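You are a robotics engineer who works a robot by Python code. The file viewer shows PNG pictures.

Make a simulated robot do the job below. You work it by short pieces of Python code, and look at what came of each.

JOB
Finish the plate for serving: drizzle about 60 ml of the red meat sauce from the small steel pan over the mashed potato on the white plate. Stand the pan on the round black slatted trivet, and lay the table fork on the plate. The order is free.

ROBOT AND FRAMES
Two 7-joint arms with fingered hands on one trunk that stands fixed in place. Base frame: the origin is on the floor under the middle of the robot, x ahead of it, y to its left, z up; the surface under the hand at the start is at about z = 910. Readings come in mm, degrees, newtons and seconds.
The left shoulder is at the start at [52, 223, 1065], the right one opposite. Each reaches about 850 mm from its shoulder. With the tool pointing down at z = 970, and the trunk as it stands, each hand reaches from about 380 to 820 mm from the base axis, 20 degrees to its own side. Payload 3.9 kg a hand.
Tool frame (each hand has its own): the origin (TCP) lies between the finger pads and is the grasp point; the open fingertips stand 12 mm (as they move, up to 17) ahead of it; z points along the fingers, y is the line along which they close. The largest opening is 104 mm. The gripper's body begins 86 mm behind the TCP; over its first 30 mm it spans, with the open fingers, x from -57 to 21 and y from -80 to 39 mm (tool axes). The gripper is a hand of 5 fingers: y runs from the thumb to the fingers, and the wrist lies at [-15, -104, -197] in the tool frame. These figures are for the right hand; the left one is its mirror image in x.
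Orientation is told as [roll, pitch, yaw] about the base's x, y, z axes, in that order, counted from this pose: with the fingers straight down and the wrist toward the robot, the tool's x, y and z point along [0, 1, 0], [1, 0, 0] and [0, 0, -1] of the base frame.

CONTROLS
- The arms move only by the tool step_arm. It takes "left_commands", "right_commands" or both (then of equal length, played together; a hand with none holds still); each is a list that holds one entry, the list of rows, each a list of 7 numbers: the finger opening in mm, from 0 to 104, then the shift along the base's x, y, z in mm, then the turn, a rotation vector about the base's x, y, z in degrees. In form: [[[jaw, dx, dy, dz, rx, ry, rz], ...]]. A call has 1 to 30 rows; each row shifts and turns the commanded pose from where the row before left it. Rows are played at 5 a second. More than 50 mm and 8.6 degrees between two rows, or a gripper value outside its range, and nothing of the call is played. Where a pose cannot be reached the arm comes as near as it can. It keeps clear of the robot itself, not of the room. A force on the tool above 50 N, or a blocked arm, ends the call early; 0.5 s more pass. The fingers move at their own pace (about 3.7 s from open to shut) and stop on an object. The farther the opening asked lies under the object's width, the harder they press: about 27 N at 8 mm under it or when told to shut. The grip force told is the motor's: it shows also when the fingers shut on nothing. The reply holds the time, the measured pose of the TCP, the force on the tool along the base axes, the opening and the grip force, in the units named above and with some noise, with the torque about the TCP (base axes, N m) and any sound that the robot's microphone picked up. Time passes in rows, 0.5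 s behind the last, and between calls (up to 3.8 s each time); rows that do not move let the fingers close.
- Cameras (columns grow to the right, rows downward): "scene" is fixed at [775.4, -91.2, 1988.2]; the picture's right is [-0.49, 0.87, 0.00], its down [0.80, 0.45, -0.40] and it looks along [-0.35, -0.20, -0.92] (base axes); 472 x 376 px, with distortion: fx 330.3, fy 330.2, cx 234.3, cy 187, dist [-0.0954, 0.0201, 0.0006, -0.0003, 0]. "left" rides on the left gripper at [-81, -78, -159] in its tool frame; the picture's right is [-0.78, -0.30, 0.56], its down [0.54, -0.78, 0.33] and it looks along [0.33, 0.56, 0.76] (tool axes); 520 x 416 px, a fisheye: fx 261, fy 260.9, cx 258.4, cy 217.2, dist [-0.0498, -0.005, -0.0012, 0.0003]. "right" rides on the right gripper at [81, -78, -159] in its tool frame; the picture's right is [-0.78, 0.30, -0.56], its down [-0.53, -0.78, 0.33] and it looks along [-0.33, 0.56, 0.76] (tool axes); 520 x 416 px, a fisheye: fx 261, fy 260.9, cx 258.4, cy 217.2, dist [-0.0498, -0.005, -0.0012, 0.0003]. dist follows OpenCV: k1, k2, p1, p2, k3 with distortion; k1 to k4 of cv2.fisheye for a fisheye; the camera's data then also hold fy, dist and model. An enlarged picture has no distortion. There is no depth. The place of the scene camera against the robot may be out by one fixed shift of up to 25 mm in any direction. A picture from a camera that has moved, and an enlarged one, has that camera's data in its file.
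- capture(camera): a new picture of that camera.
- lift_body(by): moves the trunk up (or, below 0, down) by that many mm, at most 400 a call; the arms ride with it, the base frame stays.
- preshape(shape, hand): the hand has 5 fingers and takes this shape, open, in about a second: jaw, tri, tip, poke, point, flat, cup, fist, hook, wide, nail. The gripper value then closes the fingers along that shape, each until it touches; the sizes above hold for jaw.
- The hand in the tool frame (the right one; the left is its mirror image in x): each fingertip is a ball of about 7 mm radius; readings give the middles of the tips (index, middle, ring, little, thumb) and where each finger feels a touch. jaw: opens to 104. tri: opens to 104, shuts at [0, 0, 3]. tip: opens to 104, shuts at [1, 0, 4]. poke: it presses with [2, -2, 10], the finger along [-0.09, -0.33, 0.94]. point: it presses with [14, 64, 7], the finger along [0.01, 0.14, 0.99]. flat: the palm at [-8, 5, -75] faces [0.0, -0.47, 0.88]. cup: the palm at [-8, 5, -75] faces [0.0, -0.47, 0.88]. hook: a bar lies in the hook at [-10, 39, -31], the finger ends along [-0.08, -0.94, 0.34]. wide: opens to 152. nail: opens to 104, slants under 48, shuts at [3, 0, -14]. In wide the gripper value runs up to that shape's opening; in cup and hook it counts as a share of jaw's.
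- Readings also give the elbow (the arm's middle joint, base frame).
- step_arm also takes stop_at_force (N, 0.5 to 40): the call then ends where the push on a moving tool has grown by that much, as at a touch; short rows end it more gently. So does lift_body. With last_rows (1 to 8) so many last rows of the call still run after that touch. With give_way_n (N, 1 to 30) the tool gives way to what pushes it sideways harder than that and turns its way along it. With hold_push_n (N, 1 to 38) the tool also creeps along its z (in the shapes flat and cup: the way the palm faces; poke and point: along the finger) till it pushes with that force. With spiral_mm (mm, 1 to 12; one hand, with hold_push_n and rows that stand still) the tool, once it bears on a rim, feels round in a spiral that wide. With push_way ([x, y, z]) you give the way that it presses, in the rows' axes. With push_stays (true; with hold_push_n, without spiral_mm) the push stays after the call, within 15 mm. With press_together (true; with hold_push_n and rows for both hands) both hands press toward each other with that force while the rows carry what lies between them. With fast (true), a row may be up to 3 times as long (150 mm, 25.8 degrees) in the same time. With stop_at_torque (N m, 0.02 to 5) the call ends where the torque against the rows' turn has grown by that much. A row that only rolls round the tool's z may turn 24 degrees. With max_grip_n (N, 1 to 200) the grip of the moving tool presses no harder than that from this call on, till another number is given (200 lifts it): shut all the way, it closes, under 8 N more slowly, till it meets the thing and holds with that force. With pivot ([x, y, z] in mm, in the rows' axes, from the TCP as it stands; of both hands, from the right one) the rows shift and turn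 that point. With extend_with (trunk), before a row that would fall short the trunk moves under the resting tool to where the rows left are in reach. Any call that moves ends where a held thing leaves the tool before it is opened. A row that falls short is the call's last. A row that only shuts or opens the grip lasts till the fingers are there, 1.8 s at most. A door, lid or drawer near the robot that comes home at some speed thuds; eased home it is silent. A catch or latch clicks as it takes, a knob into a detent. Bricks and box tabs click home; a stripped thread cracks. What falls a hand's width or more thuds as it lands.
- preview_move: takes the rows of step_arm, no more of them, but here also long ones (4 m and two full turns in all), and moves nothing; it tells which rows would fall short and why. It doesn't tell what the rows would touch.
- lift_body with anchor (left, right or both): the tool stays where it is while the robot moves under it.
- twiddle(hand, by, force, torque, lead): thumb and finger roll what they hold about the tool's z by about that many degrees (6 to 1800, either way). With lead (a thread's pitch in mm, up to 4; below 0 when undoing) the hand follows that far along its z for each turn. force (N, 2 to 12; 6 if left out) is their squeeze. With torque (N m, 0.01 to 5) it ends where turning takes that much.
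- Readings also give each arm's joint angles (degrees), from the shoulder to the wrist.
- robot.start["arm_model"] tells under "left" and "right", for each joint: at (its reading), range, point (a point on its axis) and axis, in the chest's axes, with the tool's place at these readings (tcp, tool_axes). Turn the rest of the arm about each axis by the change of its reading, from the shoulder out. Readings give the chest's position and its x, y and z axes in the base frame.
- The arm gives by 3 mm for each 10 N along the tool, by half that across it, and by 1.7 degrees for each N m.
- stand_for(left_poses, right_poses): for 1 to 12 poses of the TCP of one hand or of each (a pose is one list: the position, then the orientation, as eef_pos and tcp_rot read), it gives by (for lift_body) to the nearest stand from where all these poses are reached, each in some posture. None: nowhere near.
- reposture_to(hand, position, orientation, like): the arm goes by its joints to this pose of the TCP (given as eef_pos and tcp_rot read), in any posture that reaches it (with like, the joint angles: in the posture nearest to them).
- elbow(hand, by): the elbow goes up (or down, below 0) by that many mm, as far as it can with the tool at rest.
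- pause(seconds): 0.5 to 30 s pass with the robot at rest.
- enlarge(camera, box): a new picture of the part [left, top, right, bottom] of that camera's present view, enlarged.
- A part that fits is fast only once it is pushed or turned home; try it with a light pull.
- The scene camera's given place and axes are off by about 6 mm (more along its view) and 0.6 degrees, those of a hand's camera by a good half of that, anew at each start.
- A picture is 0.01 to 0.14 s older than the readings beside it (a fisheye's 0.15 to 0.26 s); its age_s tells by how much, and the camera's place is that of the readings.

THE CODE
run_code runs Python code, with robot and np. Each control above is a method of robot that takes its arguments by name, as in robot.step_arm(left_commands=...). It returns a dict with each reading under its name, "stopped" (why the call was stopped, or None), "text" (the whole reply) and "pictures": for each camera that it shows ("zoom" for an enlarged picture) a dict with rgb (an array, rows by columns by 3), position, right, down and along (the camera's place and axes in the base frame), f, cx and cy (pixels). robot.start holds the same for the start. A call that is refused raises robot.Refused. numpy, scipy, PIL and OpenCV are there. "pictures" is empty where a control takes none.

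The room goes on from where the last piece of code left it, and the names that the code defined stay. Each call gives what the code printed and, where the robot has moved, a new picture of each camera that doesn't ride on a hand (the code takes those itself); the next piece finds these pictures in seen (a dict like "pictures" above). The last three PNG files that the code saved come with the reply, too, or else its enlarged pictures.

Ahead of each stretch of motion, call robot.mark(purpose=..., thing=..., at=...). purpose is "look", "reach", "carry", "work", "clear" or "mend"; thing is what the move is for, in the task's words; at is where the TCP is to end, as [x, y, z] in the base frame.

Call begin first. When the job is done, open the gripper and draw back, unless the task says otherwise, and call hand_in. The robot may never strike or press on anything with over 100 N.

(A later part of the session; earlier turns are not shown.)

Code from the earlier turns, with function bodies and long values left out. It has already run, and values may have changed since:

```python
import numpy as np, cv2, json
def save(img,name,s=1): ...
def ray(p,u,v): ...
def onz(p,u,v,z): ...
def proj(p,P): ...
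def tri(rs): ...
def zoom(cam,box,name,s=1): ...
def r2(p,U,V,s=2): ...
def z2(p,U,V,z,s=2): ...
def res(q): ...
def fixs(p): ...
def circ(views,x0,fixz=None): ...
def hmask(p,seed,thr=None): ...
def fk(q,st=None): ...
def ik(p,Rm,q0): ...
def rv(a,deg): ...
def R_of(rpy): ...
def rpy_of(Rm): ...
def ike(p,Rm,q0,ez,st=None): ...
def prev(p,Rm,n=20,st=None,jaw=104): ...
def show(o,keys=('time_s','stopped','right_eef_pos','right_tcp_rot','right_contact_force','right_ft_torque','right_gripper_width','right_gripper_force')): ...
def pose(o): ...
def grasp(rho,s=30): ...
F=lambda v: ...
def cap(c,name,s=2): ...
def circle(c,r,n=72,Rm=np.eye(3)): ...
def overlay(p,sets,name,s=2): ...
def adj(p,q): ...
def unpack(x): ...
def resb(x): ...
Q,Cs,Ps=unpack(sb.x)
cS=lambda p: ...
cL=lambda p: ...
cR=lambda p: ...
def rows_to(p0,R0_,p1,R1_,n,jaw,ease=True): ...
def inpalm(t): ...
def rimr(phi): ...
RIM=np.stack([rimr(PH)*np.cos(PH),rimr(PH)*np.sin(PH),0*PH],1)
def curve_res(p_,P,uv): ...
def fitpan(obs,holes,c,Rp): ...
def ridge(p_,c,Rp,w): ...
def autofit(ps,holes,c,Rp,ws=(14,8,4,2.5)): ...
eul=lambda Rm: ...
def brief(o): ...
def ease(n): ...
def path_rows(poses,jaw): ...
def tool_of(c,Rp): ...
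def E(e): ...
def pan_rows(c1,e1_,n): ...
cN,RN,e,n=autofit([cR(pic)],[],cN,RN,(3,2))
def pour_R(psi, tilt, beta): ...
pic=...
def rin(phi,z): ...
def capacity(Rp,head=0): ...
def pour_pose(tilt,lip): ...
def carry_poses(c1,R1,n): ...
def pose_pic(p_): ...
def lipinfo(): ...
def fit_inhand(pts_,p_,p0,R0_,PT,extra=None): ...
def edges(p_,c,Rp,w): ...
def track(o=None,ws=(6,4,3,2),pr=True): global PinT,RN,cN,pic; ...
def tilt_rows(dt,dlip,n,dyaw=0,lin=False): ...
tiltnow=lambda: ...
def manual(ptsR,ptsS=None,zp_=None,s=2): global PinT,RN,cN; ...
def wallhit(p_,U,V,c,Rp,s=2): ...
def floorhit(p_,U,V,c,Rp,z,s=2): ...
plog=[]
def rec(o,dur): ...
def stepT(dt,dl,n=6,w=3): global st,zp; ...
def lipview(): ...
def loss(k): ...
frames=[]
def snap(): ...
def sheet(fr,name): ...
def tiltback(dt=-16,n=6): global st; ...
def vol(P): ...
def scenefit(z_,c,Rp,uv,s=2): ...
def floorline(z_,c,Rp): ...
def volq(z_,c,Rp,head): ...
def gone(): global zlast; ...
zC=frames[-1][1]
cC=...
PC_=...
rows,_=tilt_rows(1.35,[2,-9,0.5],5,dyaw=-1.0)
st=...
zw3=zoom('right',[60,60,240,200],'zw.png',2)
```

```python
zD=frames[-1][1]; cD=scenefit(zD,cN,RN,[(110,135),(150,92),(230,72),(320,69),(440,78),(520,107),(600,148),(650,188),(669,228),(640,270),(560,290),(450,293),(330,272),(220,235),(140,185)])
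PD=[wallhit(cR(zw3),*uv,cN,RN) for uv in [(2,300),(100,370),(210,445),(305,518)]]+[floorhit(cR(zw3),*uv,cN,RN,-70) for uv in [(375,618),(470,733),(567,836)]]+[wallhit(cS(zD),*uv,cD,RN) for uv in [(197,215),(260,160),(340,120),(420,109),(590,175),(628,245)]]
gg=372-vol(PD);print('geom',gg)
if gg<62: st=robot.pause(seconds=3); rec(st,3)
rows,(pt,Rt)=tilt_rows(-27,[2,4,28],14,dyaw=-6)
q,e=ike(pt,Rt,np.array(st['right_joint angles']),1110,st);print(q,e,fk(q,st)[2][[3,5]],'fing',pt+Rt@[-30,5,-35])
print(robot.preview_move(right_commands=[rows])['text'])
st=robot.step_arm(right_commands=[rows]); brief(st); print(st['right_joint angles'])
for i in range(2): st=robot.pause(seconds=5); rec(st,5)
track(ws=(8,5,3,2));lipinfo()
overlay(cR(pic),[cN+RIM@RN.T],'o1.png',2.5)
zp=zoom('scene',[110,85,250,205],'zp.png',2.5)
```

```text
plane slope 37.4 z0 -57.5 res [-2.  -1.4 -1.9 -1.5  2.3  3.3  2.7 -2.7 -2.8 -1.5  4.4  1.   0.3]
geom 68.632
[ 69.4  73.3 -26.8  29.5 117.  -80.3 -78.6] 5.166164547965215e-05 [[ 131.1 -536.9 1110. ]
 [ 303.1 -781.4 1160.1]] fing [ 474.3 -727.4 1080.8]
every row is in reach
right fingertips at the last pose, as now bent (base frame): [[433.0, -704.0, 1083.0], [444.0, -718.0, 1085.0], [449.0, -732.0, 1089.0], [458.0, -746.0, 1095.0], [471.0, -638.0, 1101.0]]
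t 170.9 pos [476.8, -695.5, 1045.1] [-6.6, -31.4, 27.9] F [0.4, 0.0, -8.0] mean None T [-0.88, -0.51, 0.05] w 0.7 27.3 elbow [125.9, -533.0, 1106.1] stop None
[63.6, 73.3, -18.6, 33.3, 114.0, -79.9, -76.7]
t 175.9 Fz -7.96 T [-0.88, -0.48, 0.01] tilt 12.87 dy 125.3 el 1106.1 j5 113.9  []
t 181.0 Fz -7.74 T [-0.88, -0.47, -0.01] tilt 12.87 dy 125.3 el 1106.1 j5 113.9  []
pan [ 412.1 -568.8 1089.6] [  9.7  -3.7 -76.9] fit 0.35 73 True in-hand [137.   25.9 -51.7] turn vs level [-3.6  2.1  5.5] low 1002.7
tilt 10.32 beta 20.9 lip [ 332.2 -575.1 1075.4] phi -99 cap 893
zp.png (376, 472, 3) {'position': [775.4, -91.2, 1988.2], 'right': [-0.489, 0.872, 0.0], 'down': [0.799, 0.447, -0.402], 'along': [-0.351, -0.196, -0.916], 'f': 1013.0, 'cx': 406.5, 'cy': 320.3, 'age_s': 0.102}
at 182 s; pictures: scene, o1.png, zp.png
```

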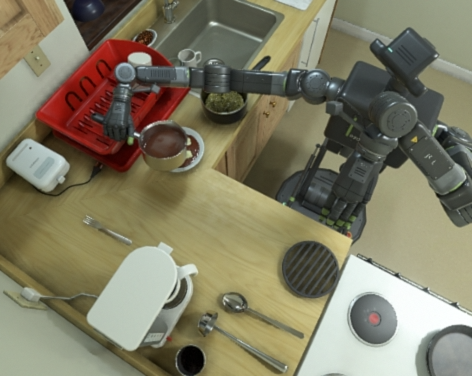

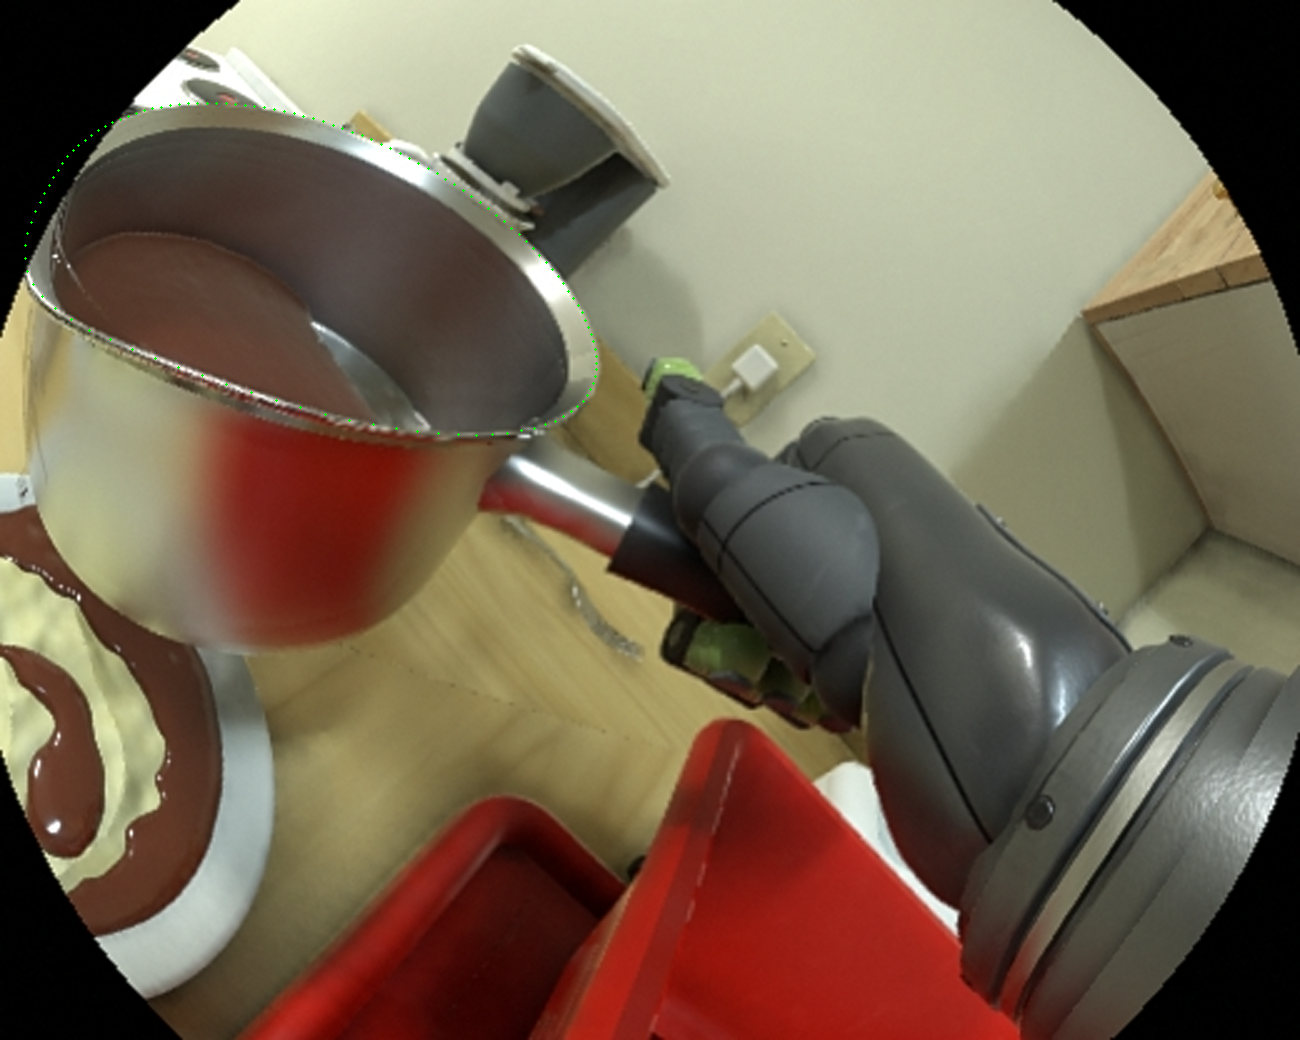

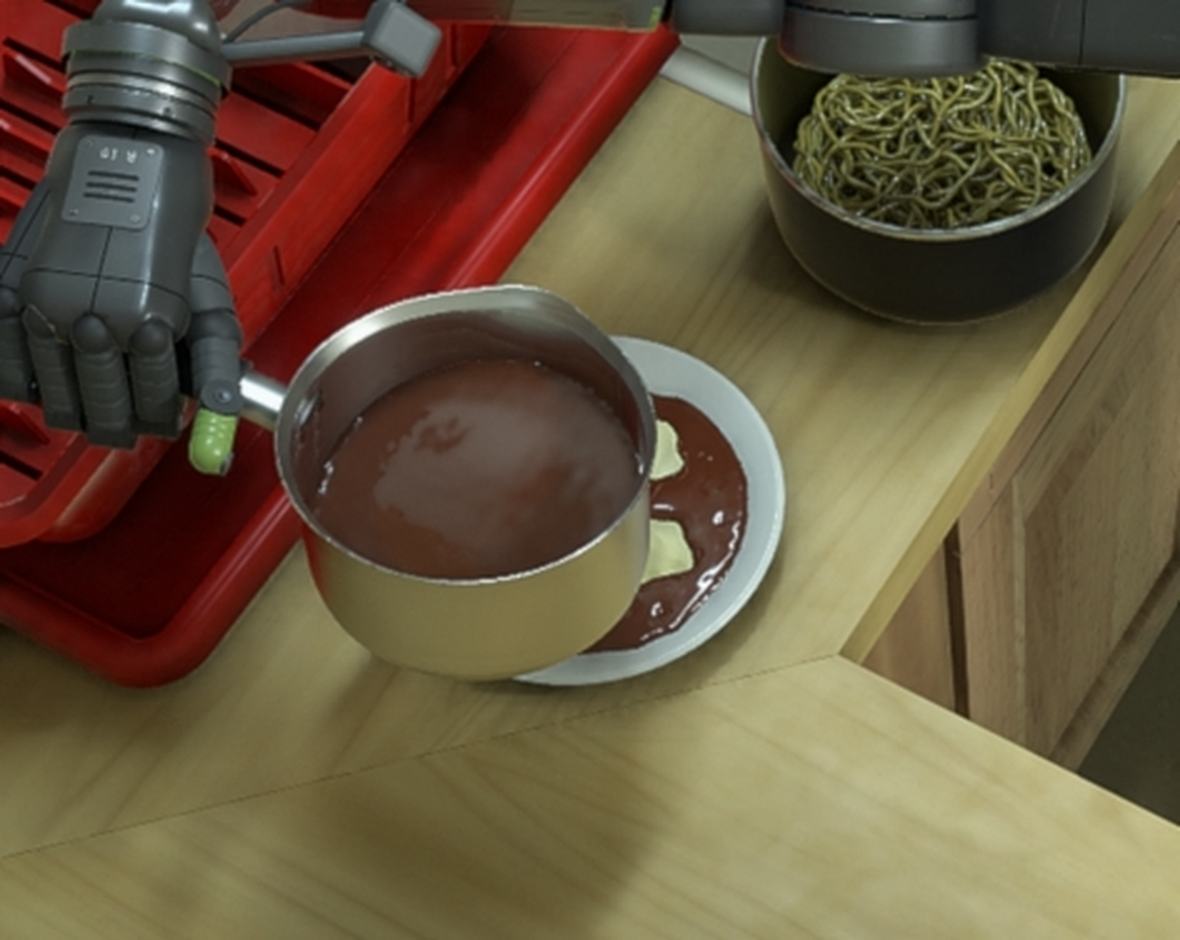

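```python
TRV=Cs[3,:2].copy()
cT=np.array([TRV[0]-1,TRV[1]-2,1035.]);eT=np.array([0.5,1.0,-55])
def carry2(n):
    e0=eul(RN);out=[]
    for s in ease(n):
        c=cN+(cT-cN)*np.array([1-(1-s)**1.6,s,s**2.2]); k=np.array([1-(1-s)**2,1-(1-s)**2,1-(1-s)**2])
        out.append((c,E(e0+(eT-e0)*k)))
    return out
pp=carry2(30); q=np.array(st['right_joint angles'])
for c,Rp in pp[::3]:
    pt,Rt=tool_of(c,Rp); out=[]
    for ez in (1040,1080,1120,1160):
        q_,e=ike(pt,Rt,np.array([85,60,-60,60,130,-70,-70.]),ez,st);P=fk(q_,st)[2]; el=P[3]
        out.append((int(el[2]),int(q_[4]),int(q_[5]),int(np.hypot(np.hypot(*(el[:2]-[104.7,-528.7]))-88,el[2]-1002))))
    print(c,out,'wr',P[5],'fing',pt+Rt@[-30,5,-35],q_)
print(robot.preview_move(right_commands=[path_rows([tool_of(*a) for a in pp],0)])['text'])
```

```text
[ 412.1 -568.8 1089.6] [(1082, 68, -93, 82), (1083, 71, -92, 83), (1120, 130, -76, 136), (1156, 163, -71, 170)] wr [ 302.6 -779.3 1160. ] fing [ 474.  -725.9 1080.8] [ 113.    78.2 -114.2   31.5  164.   -71.5  -88.2]
[ 416.3 -552.5 1089.6] [(1066, 68, -94, 65), (1080, 99, -83, 95), (1120, 134, -73, 138), (1159, 163, -68, 173)] wr [ 311.9 -765.4 1160.5] fing [ 481.4 -708.3 1079.8] [ 118.9   79.5 -120.7   37.7  164.   -68.3  -86.8]
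[ 427.6 -508.4 1089.3] [(1040, 83, -89, 46), (1080, 115, -74, 108), (1120, 137, -66, 136), (1159, 159, -62, 170)] wr [ 336.4 -726.8 1161.5] fing [ 500.5 -660.5 1076.9] [ 124.1   81.4 -123.4   50.1  159.3  -62.3  -81.8]
[ 443.1 -443.4 1087.8] [(1040, 101, -77, 69), (1080, 119, -67, 109), (1120, 136, -60, 135), (1159, 154, -55, 170)] wr [ 370.  -668.  1161.8] fing [ 526.1 -589.9 1072.2] [ 123.8   81.5 -121.5   63.   154.2  -55.5  -75. ]
[ 460.1 -364.5 1084.1] [(1040, 104, -69, 65), (1080, 118, -60, 105), (1120, 132, -53, 138), (1159, 148, -48, 173)] wr [ 406.5 -593.9 1159.9] fing [ 553.2 -504.4 1065.2] [ 116.5   79.  -113.5   74.2  148.4  -48.2  -66.5]
[ 476.4 -278.6 1077.7] [(1040, 102, -62, 48), (1080, 114, -53, 90), (1119, 126, -46, 129), (1159, 141, -40, 166)] wr [ 440.1 -510.9 1155. ] fing [ 577.7 -412.2 1055.9] [ 109.2   73.7 -106.4   82.7  141.2  -40.7  -56.2]
[ 490.  -192.7 1068.6] [(1040, 96, -56, 38), (1080, 106, -47, 78), (1119, 117, -40, 118), (1159, 131, -33, 158)] wr [ 466.7 -426.4 1146.8] fing [ 597.2 -321.4 1044.6] [ 104.7   66.3 -102.7   88.2  131.9  -33.6  -43.9]
[ 499.8 -113.8 1057.6] [(1040, 89, -51, 59), (1080, 97, -42, 85), (1119, 107, -34, 122), (1159, 120, -27, 161)] wr [ 484.6 -347.9 1136.5] fing [ 610.4 -239.2 1032.3] [ 102.3   57.9 -101.7   91.   120.3  -27.6  -29.5]
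[ 505.5  -48.8 1046.7] [(1040, 81, -47, 90), (1079, 88, -39, 108), (1119, 96, -31, 138), (1159, 107, -23, 174)] wr [ 494.  -283.  1125.9] fing [ 617.7 -172.7 1020.8] [ 101.    50.2 -102.1   91.8  107.3  -23.4  -14.1]
[ 507.8   -4.7 1038.3] [(1040, 76, -45, 114), (1079, 81, -37, 128), (1119, 88, -29, 155), (1159, 96, -21, 189)] wr [ 497.3 -239.  1117.6] fing [ 620.4 -128.2 1012.2] [ 100.5   44.6 -102.8   91.8   96.1  -21.2   -1.1]
[ 508.1   11.5 1035. ] [(1040, 73, -44, 123), (1079, 79, -36, 137), (1119, 84, -28, 162), (1159, 91, -20, 195)] wr [ 497.7 -222.7 1114.3] fing [ 620.7 -111.9 1008.9] [ 100.3   42.5 -103.2   91.7   91.4  -20.6    4.3]
every row is in reach
right fingertips at the last pose, as now bent (base frame): [[576.0, -107.0, 1019.0], [591.0, -116.0, 1018.0], [602.0, -127.0, 1021.0], [616.0, -137.0, 1024.0], [600.0, -35.0, 1036.0]]
at 184 s; pictures: scene
```

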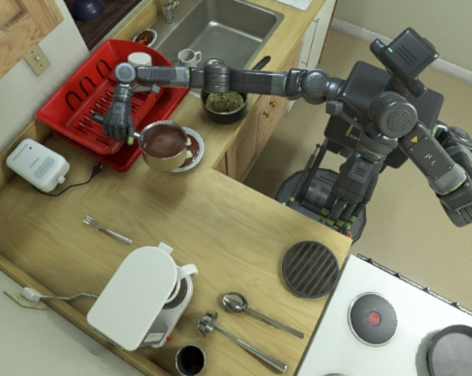

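```python
robot.mark(purpose='carry',thing='small steel pan to the round black slatted trivet',at=F(tool_of(cT-[0,0,30],E(eT))[0]))
st=robot.elbow(hand='right',by=35); brief(st); track(ws=(4,3,2)); print(st['right_joint angles'])
if st['right_elbow'][2]>1125:
    pp=carry2(30)
    st=robot.step_arm(right_commands=[path_rows([tool_of(*a) for a in pp],0)]); brief(st); print(st['right_joint angles'])
track(ws=(10,6,4,3,2))
overlay(cR(pic),[cN+RIM@RN.T,circle(Cs[3,:3],89)],'o1.png',2)
zt=zoom('scene',[250,215,370,320],'zt.png',2)
ztl=zoom('left',[250,190,420,340],'ztl.png',2)
```

```text
t 185.9 pos [476.8, -695.7, 1045.1] [-6.6, -31.4, 27.9] F [0.2, -0.2, -7.8] mean None T [-0.85, -0.45, -0.01] w 0.7 26.8 elbow [125.9, -533.0, 1106.1] stop None
pan [ 412.3 -568.7 1089.5] [  9.7  -3.7 -77.1] fit 0.35 71 True in-hand [136.9  26.  -51.4] turn vs level [-3.6  2.   5.4] low 1002.5
[63.7, 73.3, -18.6, 33.2, 113.9, -79.9, -76.7]
pan [ 412.3 -568.7 1089.5] [  9.7  -3.7 -77.1] fit 0.47 75 False in-hand [136.2  30.7 -46.1] turn vs level [-2.3  2.   3.7] low 1002.5
zt.png (376, 472, 3) {'position': [775.4, -91.2, 1988.2], 'right': [-0.489, 0.872, 0.0], 'down': [0.799, 0.447, -0.402], 'along': [-0.351, -0.196, -0.916], 'f': 1138.6, 'cx': -32.6, 'cy': -96.7, 'age_s': 0.075}
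ztl.png (520, 520, 3) {'position': [359.2, -123.2, 1441.5], 'right': [-0.297, -0.775, -0.559], 'down': [-0.778, 0.535, -0.329], 'along': [0.554, 0.337, -0.761], 'f': 601.7, 'cx': 20.9, 'cy': 107.6, 'age_s': 0.231}
at 186 s; pictures: scene, o1.png, zt.png, ztl.png
```

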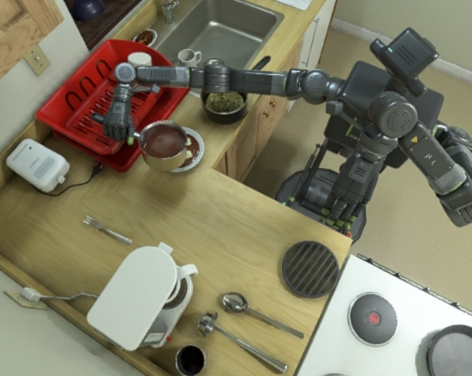

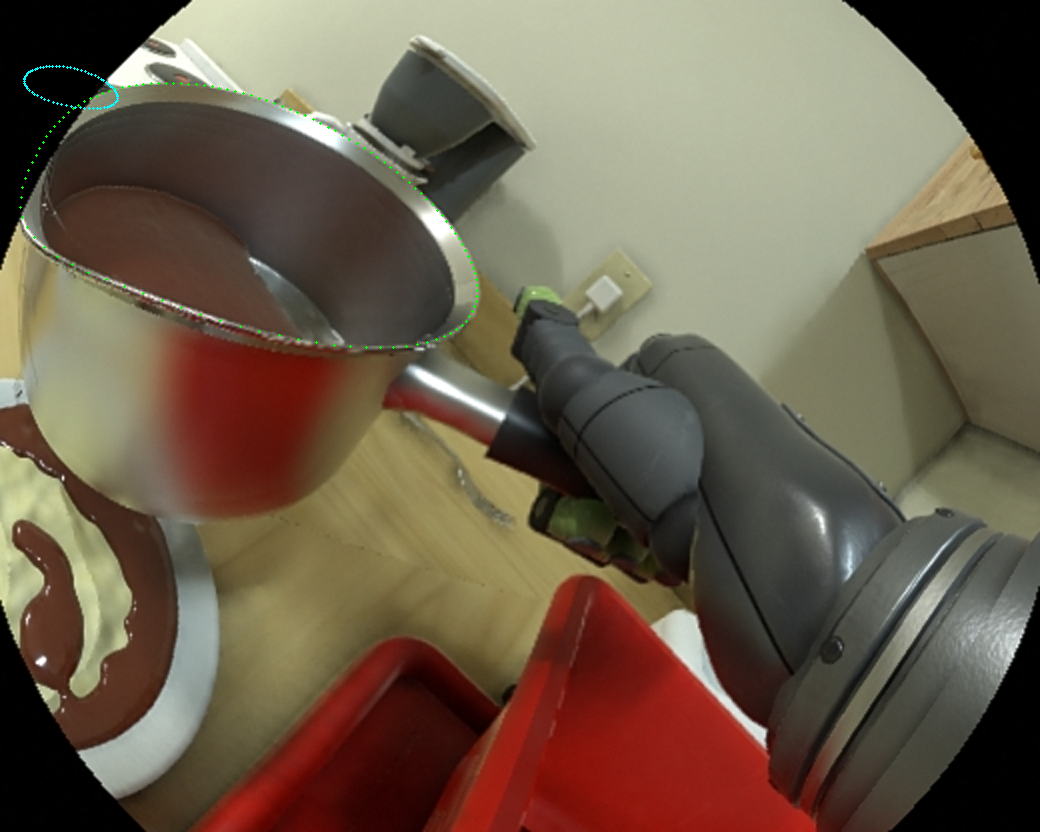

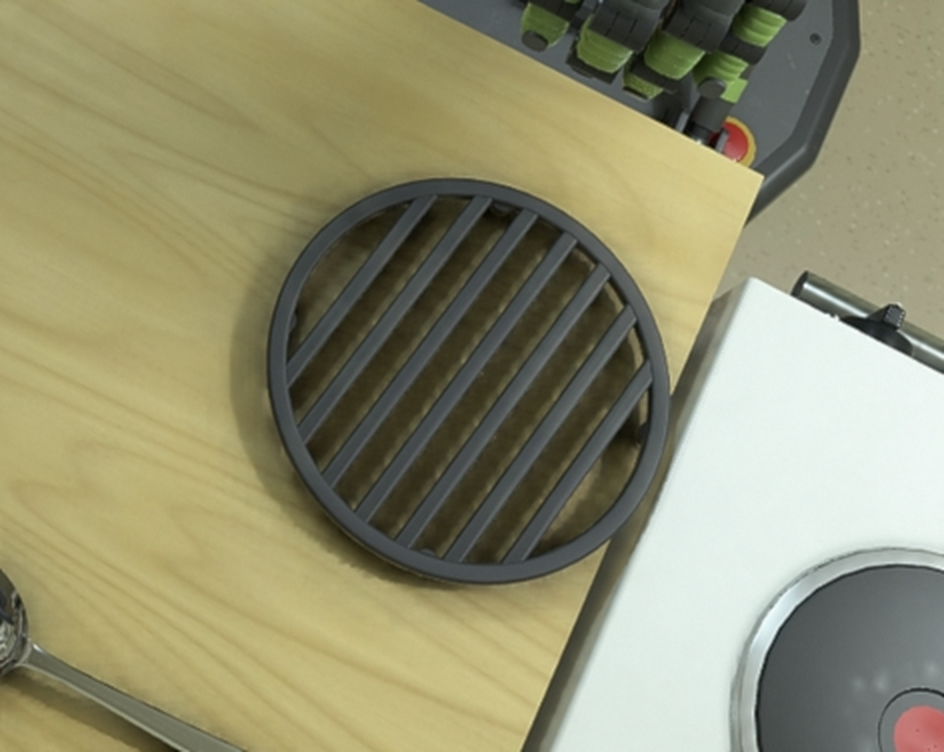

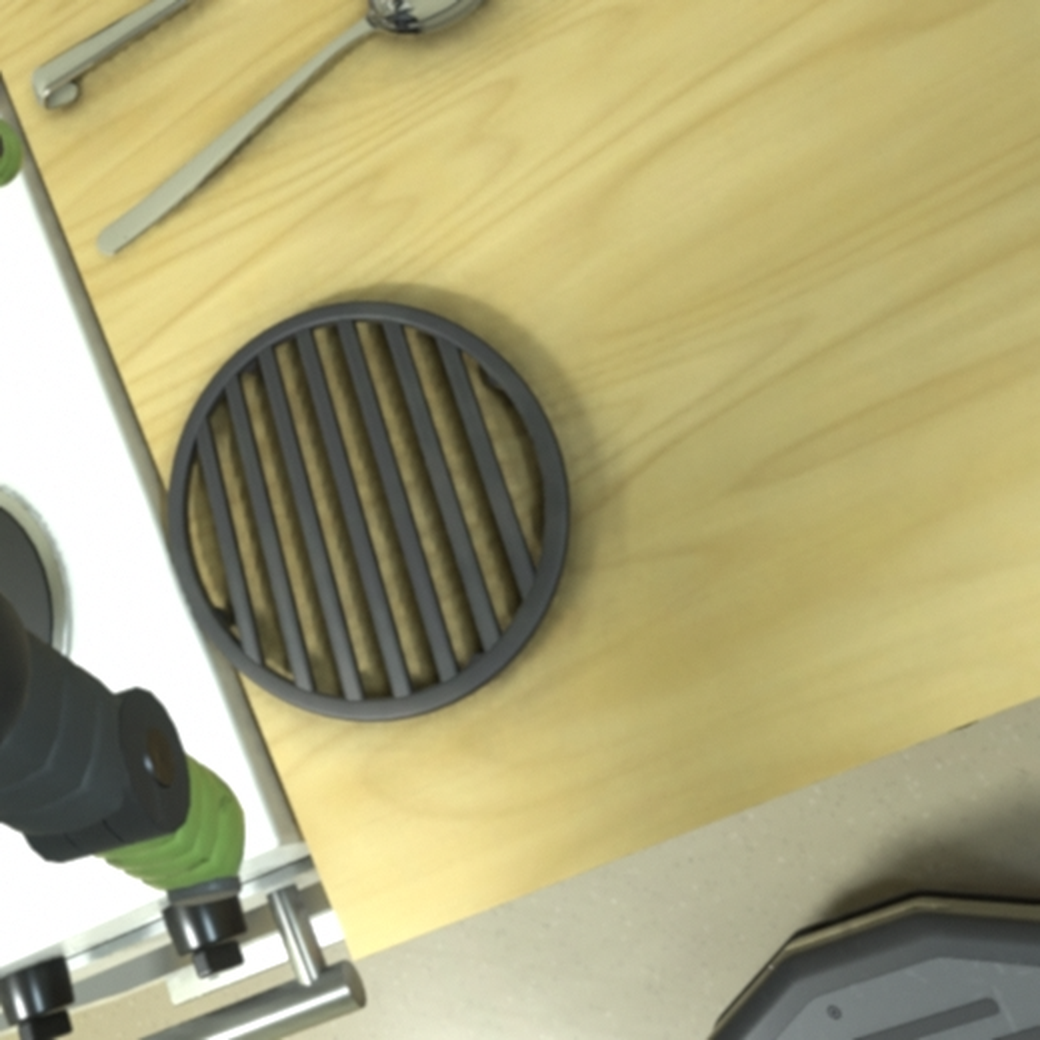

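```python
eT=np.array([0.5,1.0,-50])
def carry2(n):
    e0=eul(RN);out=[]
    for s in ease(n):
        c=cN+(cT-cN)*np.array([1-(1-s)**1.3,s,s**2.5])+[0,0,70*np.sin(np.pi*s**0.8)]; k=np.array([1-(1-s)**2,1-(1-s)**2,1-(1-s)**3.2])
        out.append((c,E(e0+(eT-e0)*k)))
    return out
pp=carry2(30); q=np.array(st['right_joint angles']); P=fk(q,st)[2]; SH=P[1]
def swiv(W,ang=None,El=None):
    a=W-SH;d=np.linalg.norm(a);a/=d; x=(328**2-303**2+d*d)/(2*d); r=np.sqrt(max(328**2-x*x,0)); h=np.cross(a,[0,0,1]);h/=np.linalg.norm(h);v=np.cross(h,a)
    if El is not None: return np.degrees(np.arctan2((El-SH)@v,(El-SH)@h))
    return SH+a*x+r*(h*np.cos(np.radians(ang))+v*np.sin(np.radians(ang)))
print('swivel now',swiv(P[5],El=P[3]))
potd=lambda el:np.hypot(np.hypot(*(el[:2]-[104.7,-528.7]))-88,el[2]-1002)
for c,Rp in pp[::2]:
    pt,Rt=tool_of(c,Rp); W=pt+Rt@[-15,-104,-197]
    print(c,'reach',int(np.linalg.norm(W-SH)),[(int(swiv(W,a)[2]),int(potd(swiv(W,a)))) for a in (-25,-40,-55)],'end',c+Rp@[242,0,20],'fing',pt+Rt@[-30,5,-35])
print(robot.preview_move(right_commands=[path_rows([tool_of(*a) for a in pp],0)])['text'])
```

```text
swivel now -42.765617955622
[ 412.3 -568.7 1089.5] reach 617 [(1121, 137), (1107, 122), (1095, 107)] end [ 462.8 -803.6 1124.9] fing [ 474.  -725.9 1080.8]
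[ 413.9 -561.3 1096.2] reach 615 [(1123, 139), (1108, 122), (1095, 106)] end [ 468.9 -795.2 1131.1] fing [ 478.5 -717.3 1087. ]
[ 418.3 -540.5 1108.8] reach 609 [(1125, 140), (1107, 121), (1093, 102)] end [ 485.4 -771.5 1142.4] fing [ 490.5 -693.  1098.3]
[ 425.1 -508.4 1123.7] reach 600 [(1127, 141), (1106, 117), (1089, 95)] end [ 508.6 -734.2 1155.3] fing [ 507.5 -655.5 1111.5]
[ 433.6 -466.9 1138. ] reach 588 [(1128, 139), (1103, 111), (1083, 85)] end [ 534.8 -685.7 1167.3] fing [ 526.7 -607.3 1123.6]
[ 443.3 -418.3 1148.9] reach 572 [(1127, 134), (1098, 102), (1075, 74)] end [ 560.9 -629.  1175.6] fing [ 546.1 -551.5 1132.2]
[ 453.6 -364.5 1154. ] reach 555 [(1123, 126), (1090, 90), (1064, 63)] end [ 584.8 -567.4 1178.1] fing [ 564.1 -491.  1135. ]
[ 464.1 -307.6 1151.8] reach 537 [(1116, 115), (1080, 78), (1051, 59)] end [ 605.3 -503.9 1173.6] fing [ 580.1 -428.7 1130.8]
[ 474.2 -249.6 1142.4] reach 519 [(1106, 104), (1067, 70), (1036, 66)] end [ 622.2 -441.1 1162.2] fing [ 593.7 -367.  1119.6]
[ 483.5 -192.7 1126.8] reach 505 [(1094, 96), (1052, 71), (1019, 83)] end [ 635.5 -381.1 1145.1] fing [ 605.  -307.7 1102.7]
[ 491.6 -138.9 1107.3] reach 494 [(1080, 94), (1037, 82), (1003, 105)] end [ 645.8 -325.7 1124.4] fing [ 614.1 -252.7 1082.2]
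[ 498.1  -90.3 1086.2] reach 488 [(1067, 101), (1024, 99), (988, 127)] end [ 653.3 -276.3 1102.6] fing [ 621.  -203.5 1060.5]
[ 503.1  -48.8 1066.4] reach 486 [(1056, 113), (1012, 118), (977, 148)] end [ 658.6 -234.6 1082.3] fing [ 626.  -161.9 1040.3]
[ 506.2  -16.7 1049.9] reach 487 [(1048, 126), (1004, 134), (968, 164)] end [ 661.8 -202.4 1065.8] fing [ 629.2 -129.7 1023.7]
[ 507.8    4.1 1039. ] reach 488 [(1042, 135), (998, 144), (963, 174)] end [ 663.4 -181.6 1054.7] fing [ 630.7 -108.9 1012.7]
[ 508.1   11.5 1035. ] reach 489 [(1040, 138), (997, 148), (961, 178)] end [ 663.7 -174.2 1050.8] fing [ 631.1 -101.5 1008.8]
every row is in reach
right fingertips at the last pose, as now bent (base frame): [[586.0, -101.0, 1019.0], [602.0, -108.0, 1018.0], [614.0, -119.0, 1021.0], [629.0, -128.0, 1024.0], [604.0, -27.0, 1036.0]]
at 186 s; pictures: scene
```

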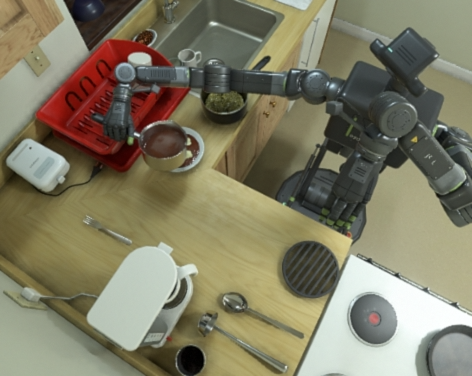

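```python
eT=np.array([0.5,1.0,-36])
def carry2(n):
    e0=eul(RN);out=[]
    for s in ease(n):
        c=cN+(cT-cN)*np.array([0.45*s+0.55*s**4,s,s**2.5])+[0,0,55*np.sin(np.pi*s**0.8)]; k=np.array([1-(1-s)**2,1-(1-s)**2,1-(1-s)**3.3])
        out.append((c,E(e0+(eT-e0)*k)))
    return out
pp=carry2(30); mn=1e9;mr=0
for c,Rp in pp[::2]:
    pt,Rt=tool_of(c,Rp); W=pt+Rt@[-15,-104,-197]; ds=[int(potd(swiv(W,a))) for a in (-25,-43,-55)]; mn=min(mn,ds[1]); mr=max(mr,np.linalg.norm(W-SH))
    print(c,'reach',int(np.linalg.norm(W-SH)),ds,'end',c+Rp@[242,0,20],'W',W)
rows=path_rows([tool_of(*a) for a in pp],0); tx=robot.preview_move(right_commands=[rows])['text'];print(tx,mn,mr)
if mn>82 and mr<622 and tx.startswith('every row'):
    robot.mark(purpose='carry',thing='small steel pan to the round black slatted trivet',at=F(tool_of(cT-[0,0,30],E(eT))[0]))
    st=robot.step_arm(right_commands=[rows]); brief(st); print(st['right_joint angles'])
    track(ws=(10,6,4,3,2))
    overlay(cR(pic),[cN+RIM@RN.T,circle(Cs[3,:3],89)],'o1.png',2)
    zt=zoom('scene',[250,215,370,320],'zt.png',2)
    ztl=zoom('left',[250,190,420,340],'ztl.png',2)
```

```text
[ 412.3 -568.7 1089.5] reach 617 [137, 119, 107] end [ 462.8 -803.6 1124.9] W [ 303.  -779.1 1160. ]
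[ 412.9 -561.3 1094.7] reach 616 [138, 119, 107] end [ 470.4 -794.6 1129.7] W [ 310.1 -774.9 1165.5]
[ 414.4 -540.5 1104.6] reach 614 [139, 118, 105] end [ 490.4 -768.7 1138.3] W [ 329.6 -761.6 1176.1]
[ 416.8 -508.4 1116.3] reach 609 [137, 113, 99] end [ 517.6 -727.  1148. ] W [ 357.7 -737.4 1188.8]
[ 420.  -466.9 1127.5] reach 599 [134, 105, 89] end [ 546.6 -672.  1156.7] W [ 390.  -701.2 1201. ]
[ 423.8 -418.3 1135.8] reach 585 [128, 94, 77] end [ 573.3 -607.7 1162.4] W [ 422.  -654.1 1210.5]
[ 428.3 -364.5 1139.3] reach 567 [119, 82, 68] end [ 595.6 -538.8 1163.4] W [ 450.5 -598.8 1215.1]
[ 433.9 -307.6 1136.9] reach 548 [110, 74, 67] end [ 613.7 -469.3 1158.7] W [ 474.3 -539.2 1213.7]
[ 440.9 -249.6 1128.4] reach 532 [102, 73, 78] end [ 628.6 -402.4 1148.2] W [ 493.6 -478.5 1206.1]
[ 449.6 -192.7 1114.9] reach 520 [101, 85, 98] end [ 641.8 -339.9 1133.1] W [ 509.8 -419.5 1193.1]
[ 460.1 -138.9 1097.9] reach 514 [109, 105, 123] end [ 654.7 -283.2 1115. ] W [ 524.4 -364.4 1176.6]
[ 472.2  -90.3 1079.7] reach 516 [126, 130, 149] end [ 667.7 -233.3 1096.1] W [ 538.4 -315.1 1158.7]
[ 484.9  -48.8 1062.4] reach 523 [148, 155, 174] end [ 680.7 -191.5 1078.4] W [ 551.7 -273.4 1141.6]
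[ 496.5  -16.7 1048.1] reach 533 [169, 177, 195] end [ 692.4 -159.3 1063.9] W [ 563.5 -241.2 1127.3]
[ 504.9    4.1 1038.5] reach 541 [184, 192, 209] end [ 700.9 -138.4 1054.3] W [ 572.  -220.4 1117.7]
[ 508.1   11.5 1035. ] reach 545 [190, 198, 214] end [ 704.  -131.  1050.8] W [ 575.2 -213.  1114.2]
every row is in reach
right fingertips at the last pose, as now bent (base frame): [[611.0, -79.0, 1019.0], [628.0, -82.0, 1018.0], [642.0, -89.0, 1021.0], [659.0, -95.0, 1024.0], [610.0, -3.0, 1036.0]] 73 617.3259574497698
at 186 s; pictures: scene
```

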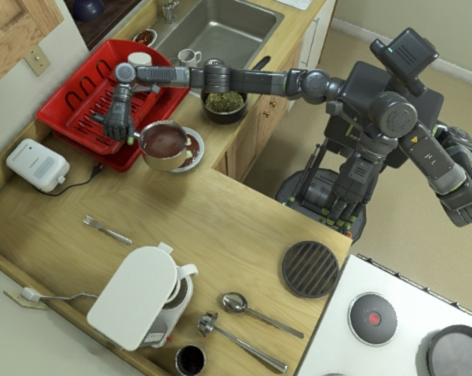

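```python
eT=np.array([0.5,1.0,-52])
robot.mark(purpose='carry',thing='small steel pan to the round black slatted trivet',at=F(tool_of(cT-[0,0,30],E(eT))[0]))
rows=pan_rows([436,-450,1102],[3,0,-62],14)
tx=robot.preview_move(right_commands=[rows])['text'];print(tx[:60])
if tx.startswith('every row'):
    st=robot.step_arm(right_commands=[rows]); brief(st); print(st['right_joint angles'])
    if st['right_elbow'][2]<1125:
        st=robot.elbow(hand='right',by=float(1165-st['right_elbow'][2])); brief(st); print(st['right_joint angles'])
    track(ws=(8,5,3,2))
    if st['right_elbow'][2]>=1125:
        e0=eul(RN); pp=[(cN+(cT-cN)*np.array([s,s,s**1.8]),E(e0+(eT-e0)*s)) for s in ease(26)]
        st=robot.step_arm(right_commands=[path_rows([tool_of(*a) for a in pp],0)]); brief(st); print(st['right_joint angles'])
        track(ws=(8,5,3,2))
overlay(cR(pic),[cN+RIM@RN.T,circle(Cs[3,:3],89)],'o1.png',2)
zt=zoom('scene',[250,215,370,320],'zt.png',2)
ztl=zoom('left',[250,190,420,340],'ztl.png',2)
```

```text
every row is in reach
right fingertips at the last pose, as 
t 189.6 pos [522.5, -555.9, 1045.1] [-0.5, -25.9, 40.3] F [0.4, 0.2, -7.7] mean None T [-0.67, -0.67, 0.0] w 0.7 27.3 elbow [152.0, -523.7, 1082.7] stop None
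[61.8, 67.4, -20.6, 52.0, 111.5, -82.6, -62.3]
t 192.8 pos [522.5, -555.7, 1045.1] [-0.6, -25.9, 40.3] F [0.4, 0.0, -7.6] mean None T [-0.71, -0.66, -0.01] w 0.7 27.4 elbow [150.3, -524.5, 1083.0] stop None
[61.9, 67.8, -21.5, 52.3, 112.2, -82.2, -62.4]
pan [ 436.4 -450.6 1102.7] [  3.    0.  -61.8] fit 0.79 85 False in-hand [136.2  31.8 -45.8] turn vs level [-2.8  2.2  3.5] low 1023.2
zt.png (376, 472, 3) {'position': [775.4, -91.2, 1988.2], 'right': [-0.489, 0.872, 0.0], 'down': [0.799, 0.447, -0.402], 'along': [-0.351, -0.196, -0.916], 'f': 1138.6, 'cx': -32.6, 'cy': -96.7, 'age_s': 0.093}
ztl.png (520, 520, 3) {'position': [359.2, -123.1, 1441.5], 'right': [-0.297, -0.775, -0.559], 'down': [-0.778, 0.535, -0.329], 'along': [0.554, 0.337, -0.761], 'f': 601.7, 'cx': 20.9, 'cy': 107.6, 'age_s': 0.248}
at 193 s; pictures: scene, o1.png, zt.png, ztl.png
```

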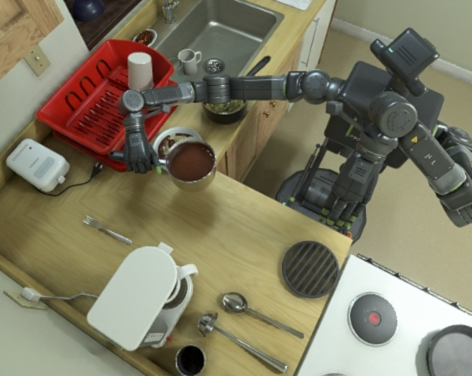

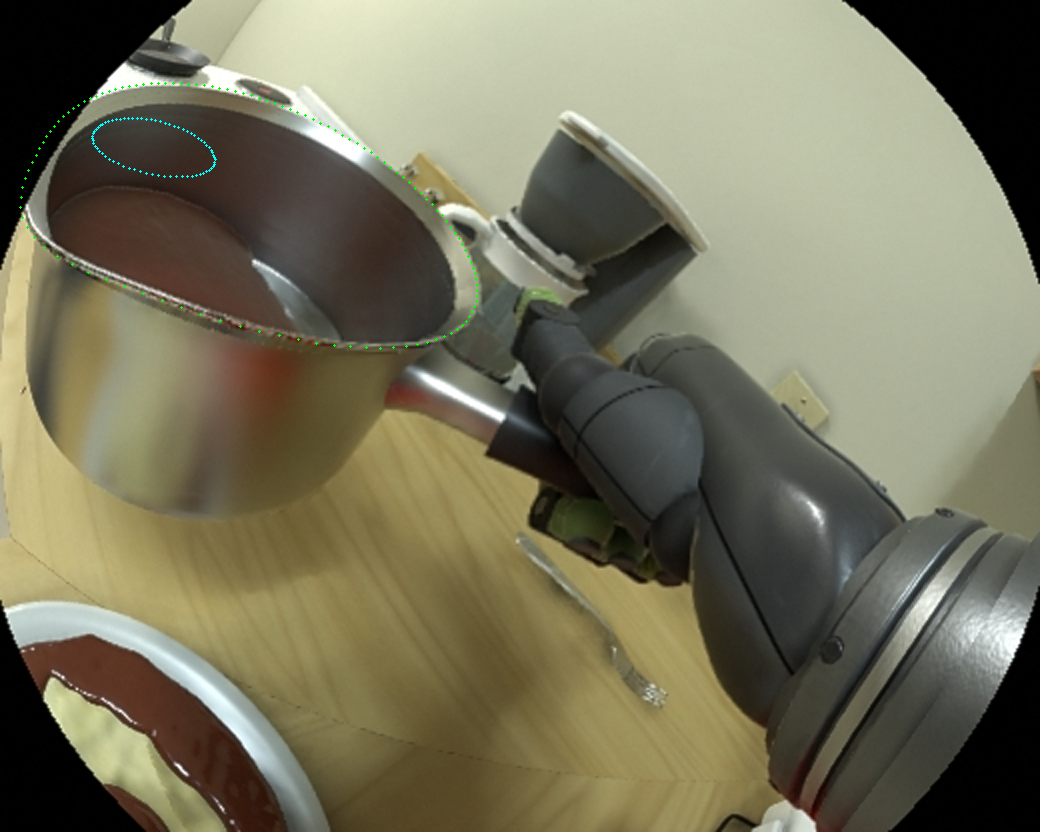

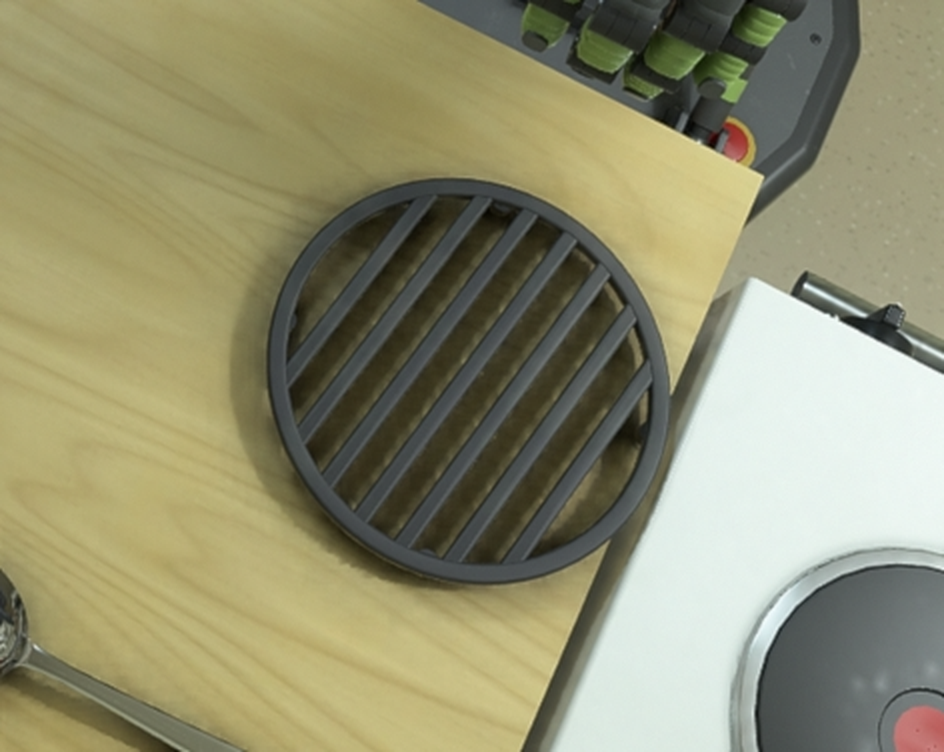

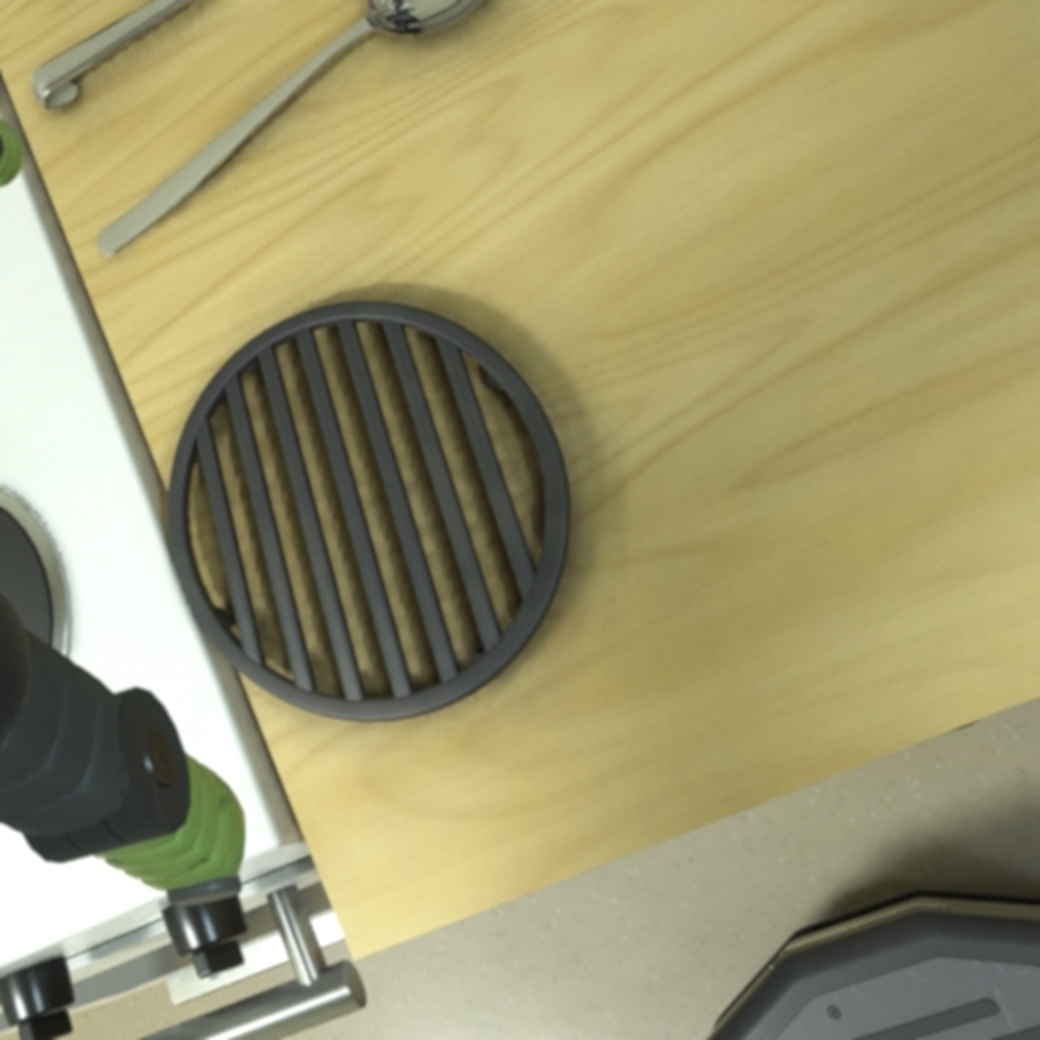

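```python
print([l for l in st['text'].split('\n') if not l.startswith('left')][-6:])
st=robot.lift_body(by=40,stop_at_force=8); brief(st); print(st['right_joint angles'],st['chest position'])
track(ws=(5,3,2))
q=np.array(st['right_joint angles']); P=fk(q,st)[2]; SH=P[1]; sw=swiv(P[5],El=P[3]); print('swivel',sw)
e0=eul(RN); eT=np.array([0.5,1.0,-48]); pp=[(cN+(cT-cN)*np.array([s,s,s**2.4]),E(e0+(eT-e0)*(1-(1-s)**2))) for s in ease(28)]
mn=1e9
for c,Rp in pp[::2]:
    pt,Rt=tool_of(c,Rp); W=pt+Rt@[-15,-104,-197]; ds=[int(potd(swiv(W,a))) for a in (sw,sw-12)]; mn=min(mn,ds[0]); print(c,ds,swiv(W,sw),'end',c+Rp@[242,0,20])
rows=path_rows([tool_of(*a) for a in pp],0); tx=robot.preview_move(right_commands=[rows])['text'];print(tx[:80],mn)
if mn>85 and tx.startswith('every row'):
    st=robot.step_arm(right_commands=[rows]); brief(st); print(st['right_joint angles'])
    track(ws=(8,5,3,2))
overlay(cR(pic),[cN+RIM@RN.T,circle(Cs[3,:3],89)],'o1.png',2)
zt=zoom('scene',[250,215,370,320],'zt.png',2)
ztl=zoom('left',[250,190,420,340],'ztl.png',2)
```

```text
['right_touch: [[6.5, -9.7, -53.7], [-8.7, -9.4, -56.9], [-26.3, -10.5, -60.2], [-41.9, -6.0, -61.9], -]', 'right_joint angles: [61.9, 67.8, -21.5, 52.3, 112.2, -82.2, -62.4]', 'right_elbow: [150.3, -524.5, 1083.0]', 'trunk travel left (down, up): [-254.0, 137.0]', 'chest position: [-7.6, -3.5, 1139.3]', 'chest axes: [[0.9975, 0.0002, -0.0709], [0.0, 1.0, 0.0034], [0.0709, -0.0034, 0.9975]]']
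t 196.1 pos [525.2, -555.5, 1085.2] [-0.6, -25.9, 40.1] F [0.8, -0.1, -7.9] mean None T [-0.74, -0.58, 0.02] w 0.7 26.9 elbow [180.6, -496.5, 1099.2] stop None
[60.0, 57.2, 0.8, 49.5, 89.9, -92.5, -61.1] [-17.0, -3.5, 1174.9]
pan [ 436.8 -450.1 1142. ] [  3.   0. -62.] fit 0.48 86 False in-hand [136.2  28.2 -50.2] turn vs level [-4.9  2.2  5. ] low 1062.6
swivel -64.01848888316127
[ 436.8 -450.1 1142. ] [96, 90] [ 184.5 -499.5 1098.5] end [ 549.4 -664.4 1161.9]
[ 437.8 -443.4 1142. ] [92, 86] [ 185.2 -498.  1094.8] end [ 552.  -656.8 1161.8]
[ 440.7 -424.6 1141.9] [83, 78] [ 187.7 -493.6 1085.3] end [ 559.  -635.7 1161.4]
[ 445.2 -395.6 1141.4] [71, 70] [ 192.7 -486.  1072.8] end [ 569.5 -603.4 1160.4]
[ 450.9 -358.6 1139.8] [61, 68] [ 200.3 -475.1 1059.3] end [ 582.1 -562.1 1158.2]
[ 457.6 -315.5 1136.5] [57, 75] [ 210.3 -460.9 1045.7] end [ 595.8 -514.4 1154.3]
[ 464.9 -268.4 1130.6] [64, 92] [ 222.  -443.3 1032.8] end [ 609.7 -462.6 1147.9]
[ 472.4 -219.3 1121.8] [81, 113] [ 234.1 -422.8 1020.6] end [ 622.9 -409.1 1138.6]
[ 480.  -170.2 1109.8] [102, 137] [ 245.3 -400.3 1009.3] end [ 635.  -356.4 1126.2]
[ 487.3 -123.1 1095.2] [125, 160] [ 254.5 -377.   999.2] end [ 645.5 -306.6 1111.4]
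[ 494.   -80.  1079.1] [146, 181] [ 261.4 -354.8  990.6] end [ 654.2 -261.8 1095. ]
[ 499.7  -43.  1062.9] [165, 198] [ 266.1 -335.   983.8] end [ 661.1 -223.7 1078.7]
[ 504.2  -14.  1048.7] [179, 211] [ 268.9 -319.2  979. ] end [ 666.  -194.4 1064.5]
[ 507.1    4.8 1038.7] [189, 220] [ 270.4 -308.8  976.1] end [ 669.1 -175.4 1054.5]
[ 508.1   11.5 1035. ] [192, 223] [ 270.9 -305.1  975.2] end [ 670.1 -168.7 1050.8]
every row is in reach
right fingertips at the last pose, as now bent (base frame 57
zt.png (376, 472, 3) {'position': [775.4, -91.2, 1988.2], 'right': [-0.489, 0.872, 0.0], 'down': [0.799, 0.447, -0.402], 'along': [-0.351, -0.196, -0.916], 'f': 1138.6, 'cx': -32.6, 'cy': -96.7, 'age_s': 0.044}
ztl.png (520, 520, 3) {'position': [356.4, -123.9, 1480.7], 'right': [-0.298, -0.774, -0.559], 'down': [-0.777, 0.537, -0.329], 'along': [0.554, 0.336, -0.761], 'f': 601.7, 'cx': 20.9, 'cy': 107.6, 'age_s': 0.234}
at 197 s; pictures: scene, o1.png, zt.png, ztl.png
```

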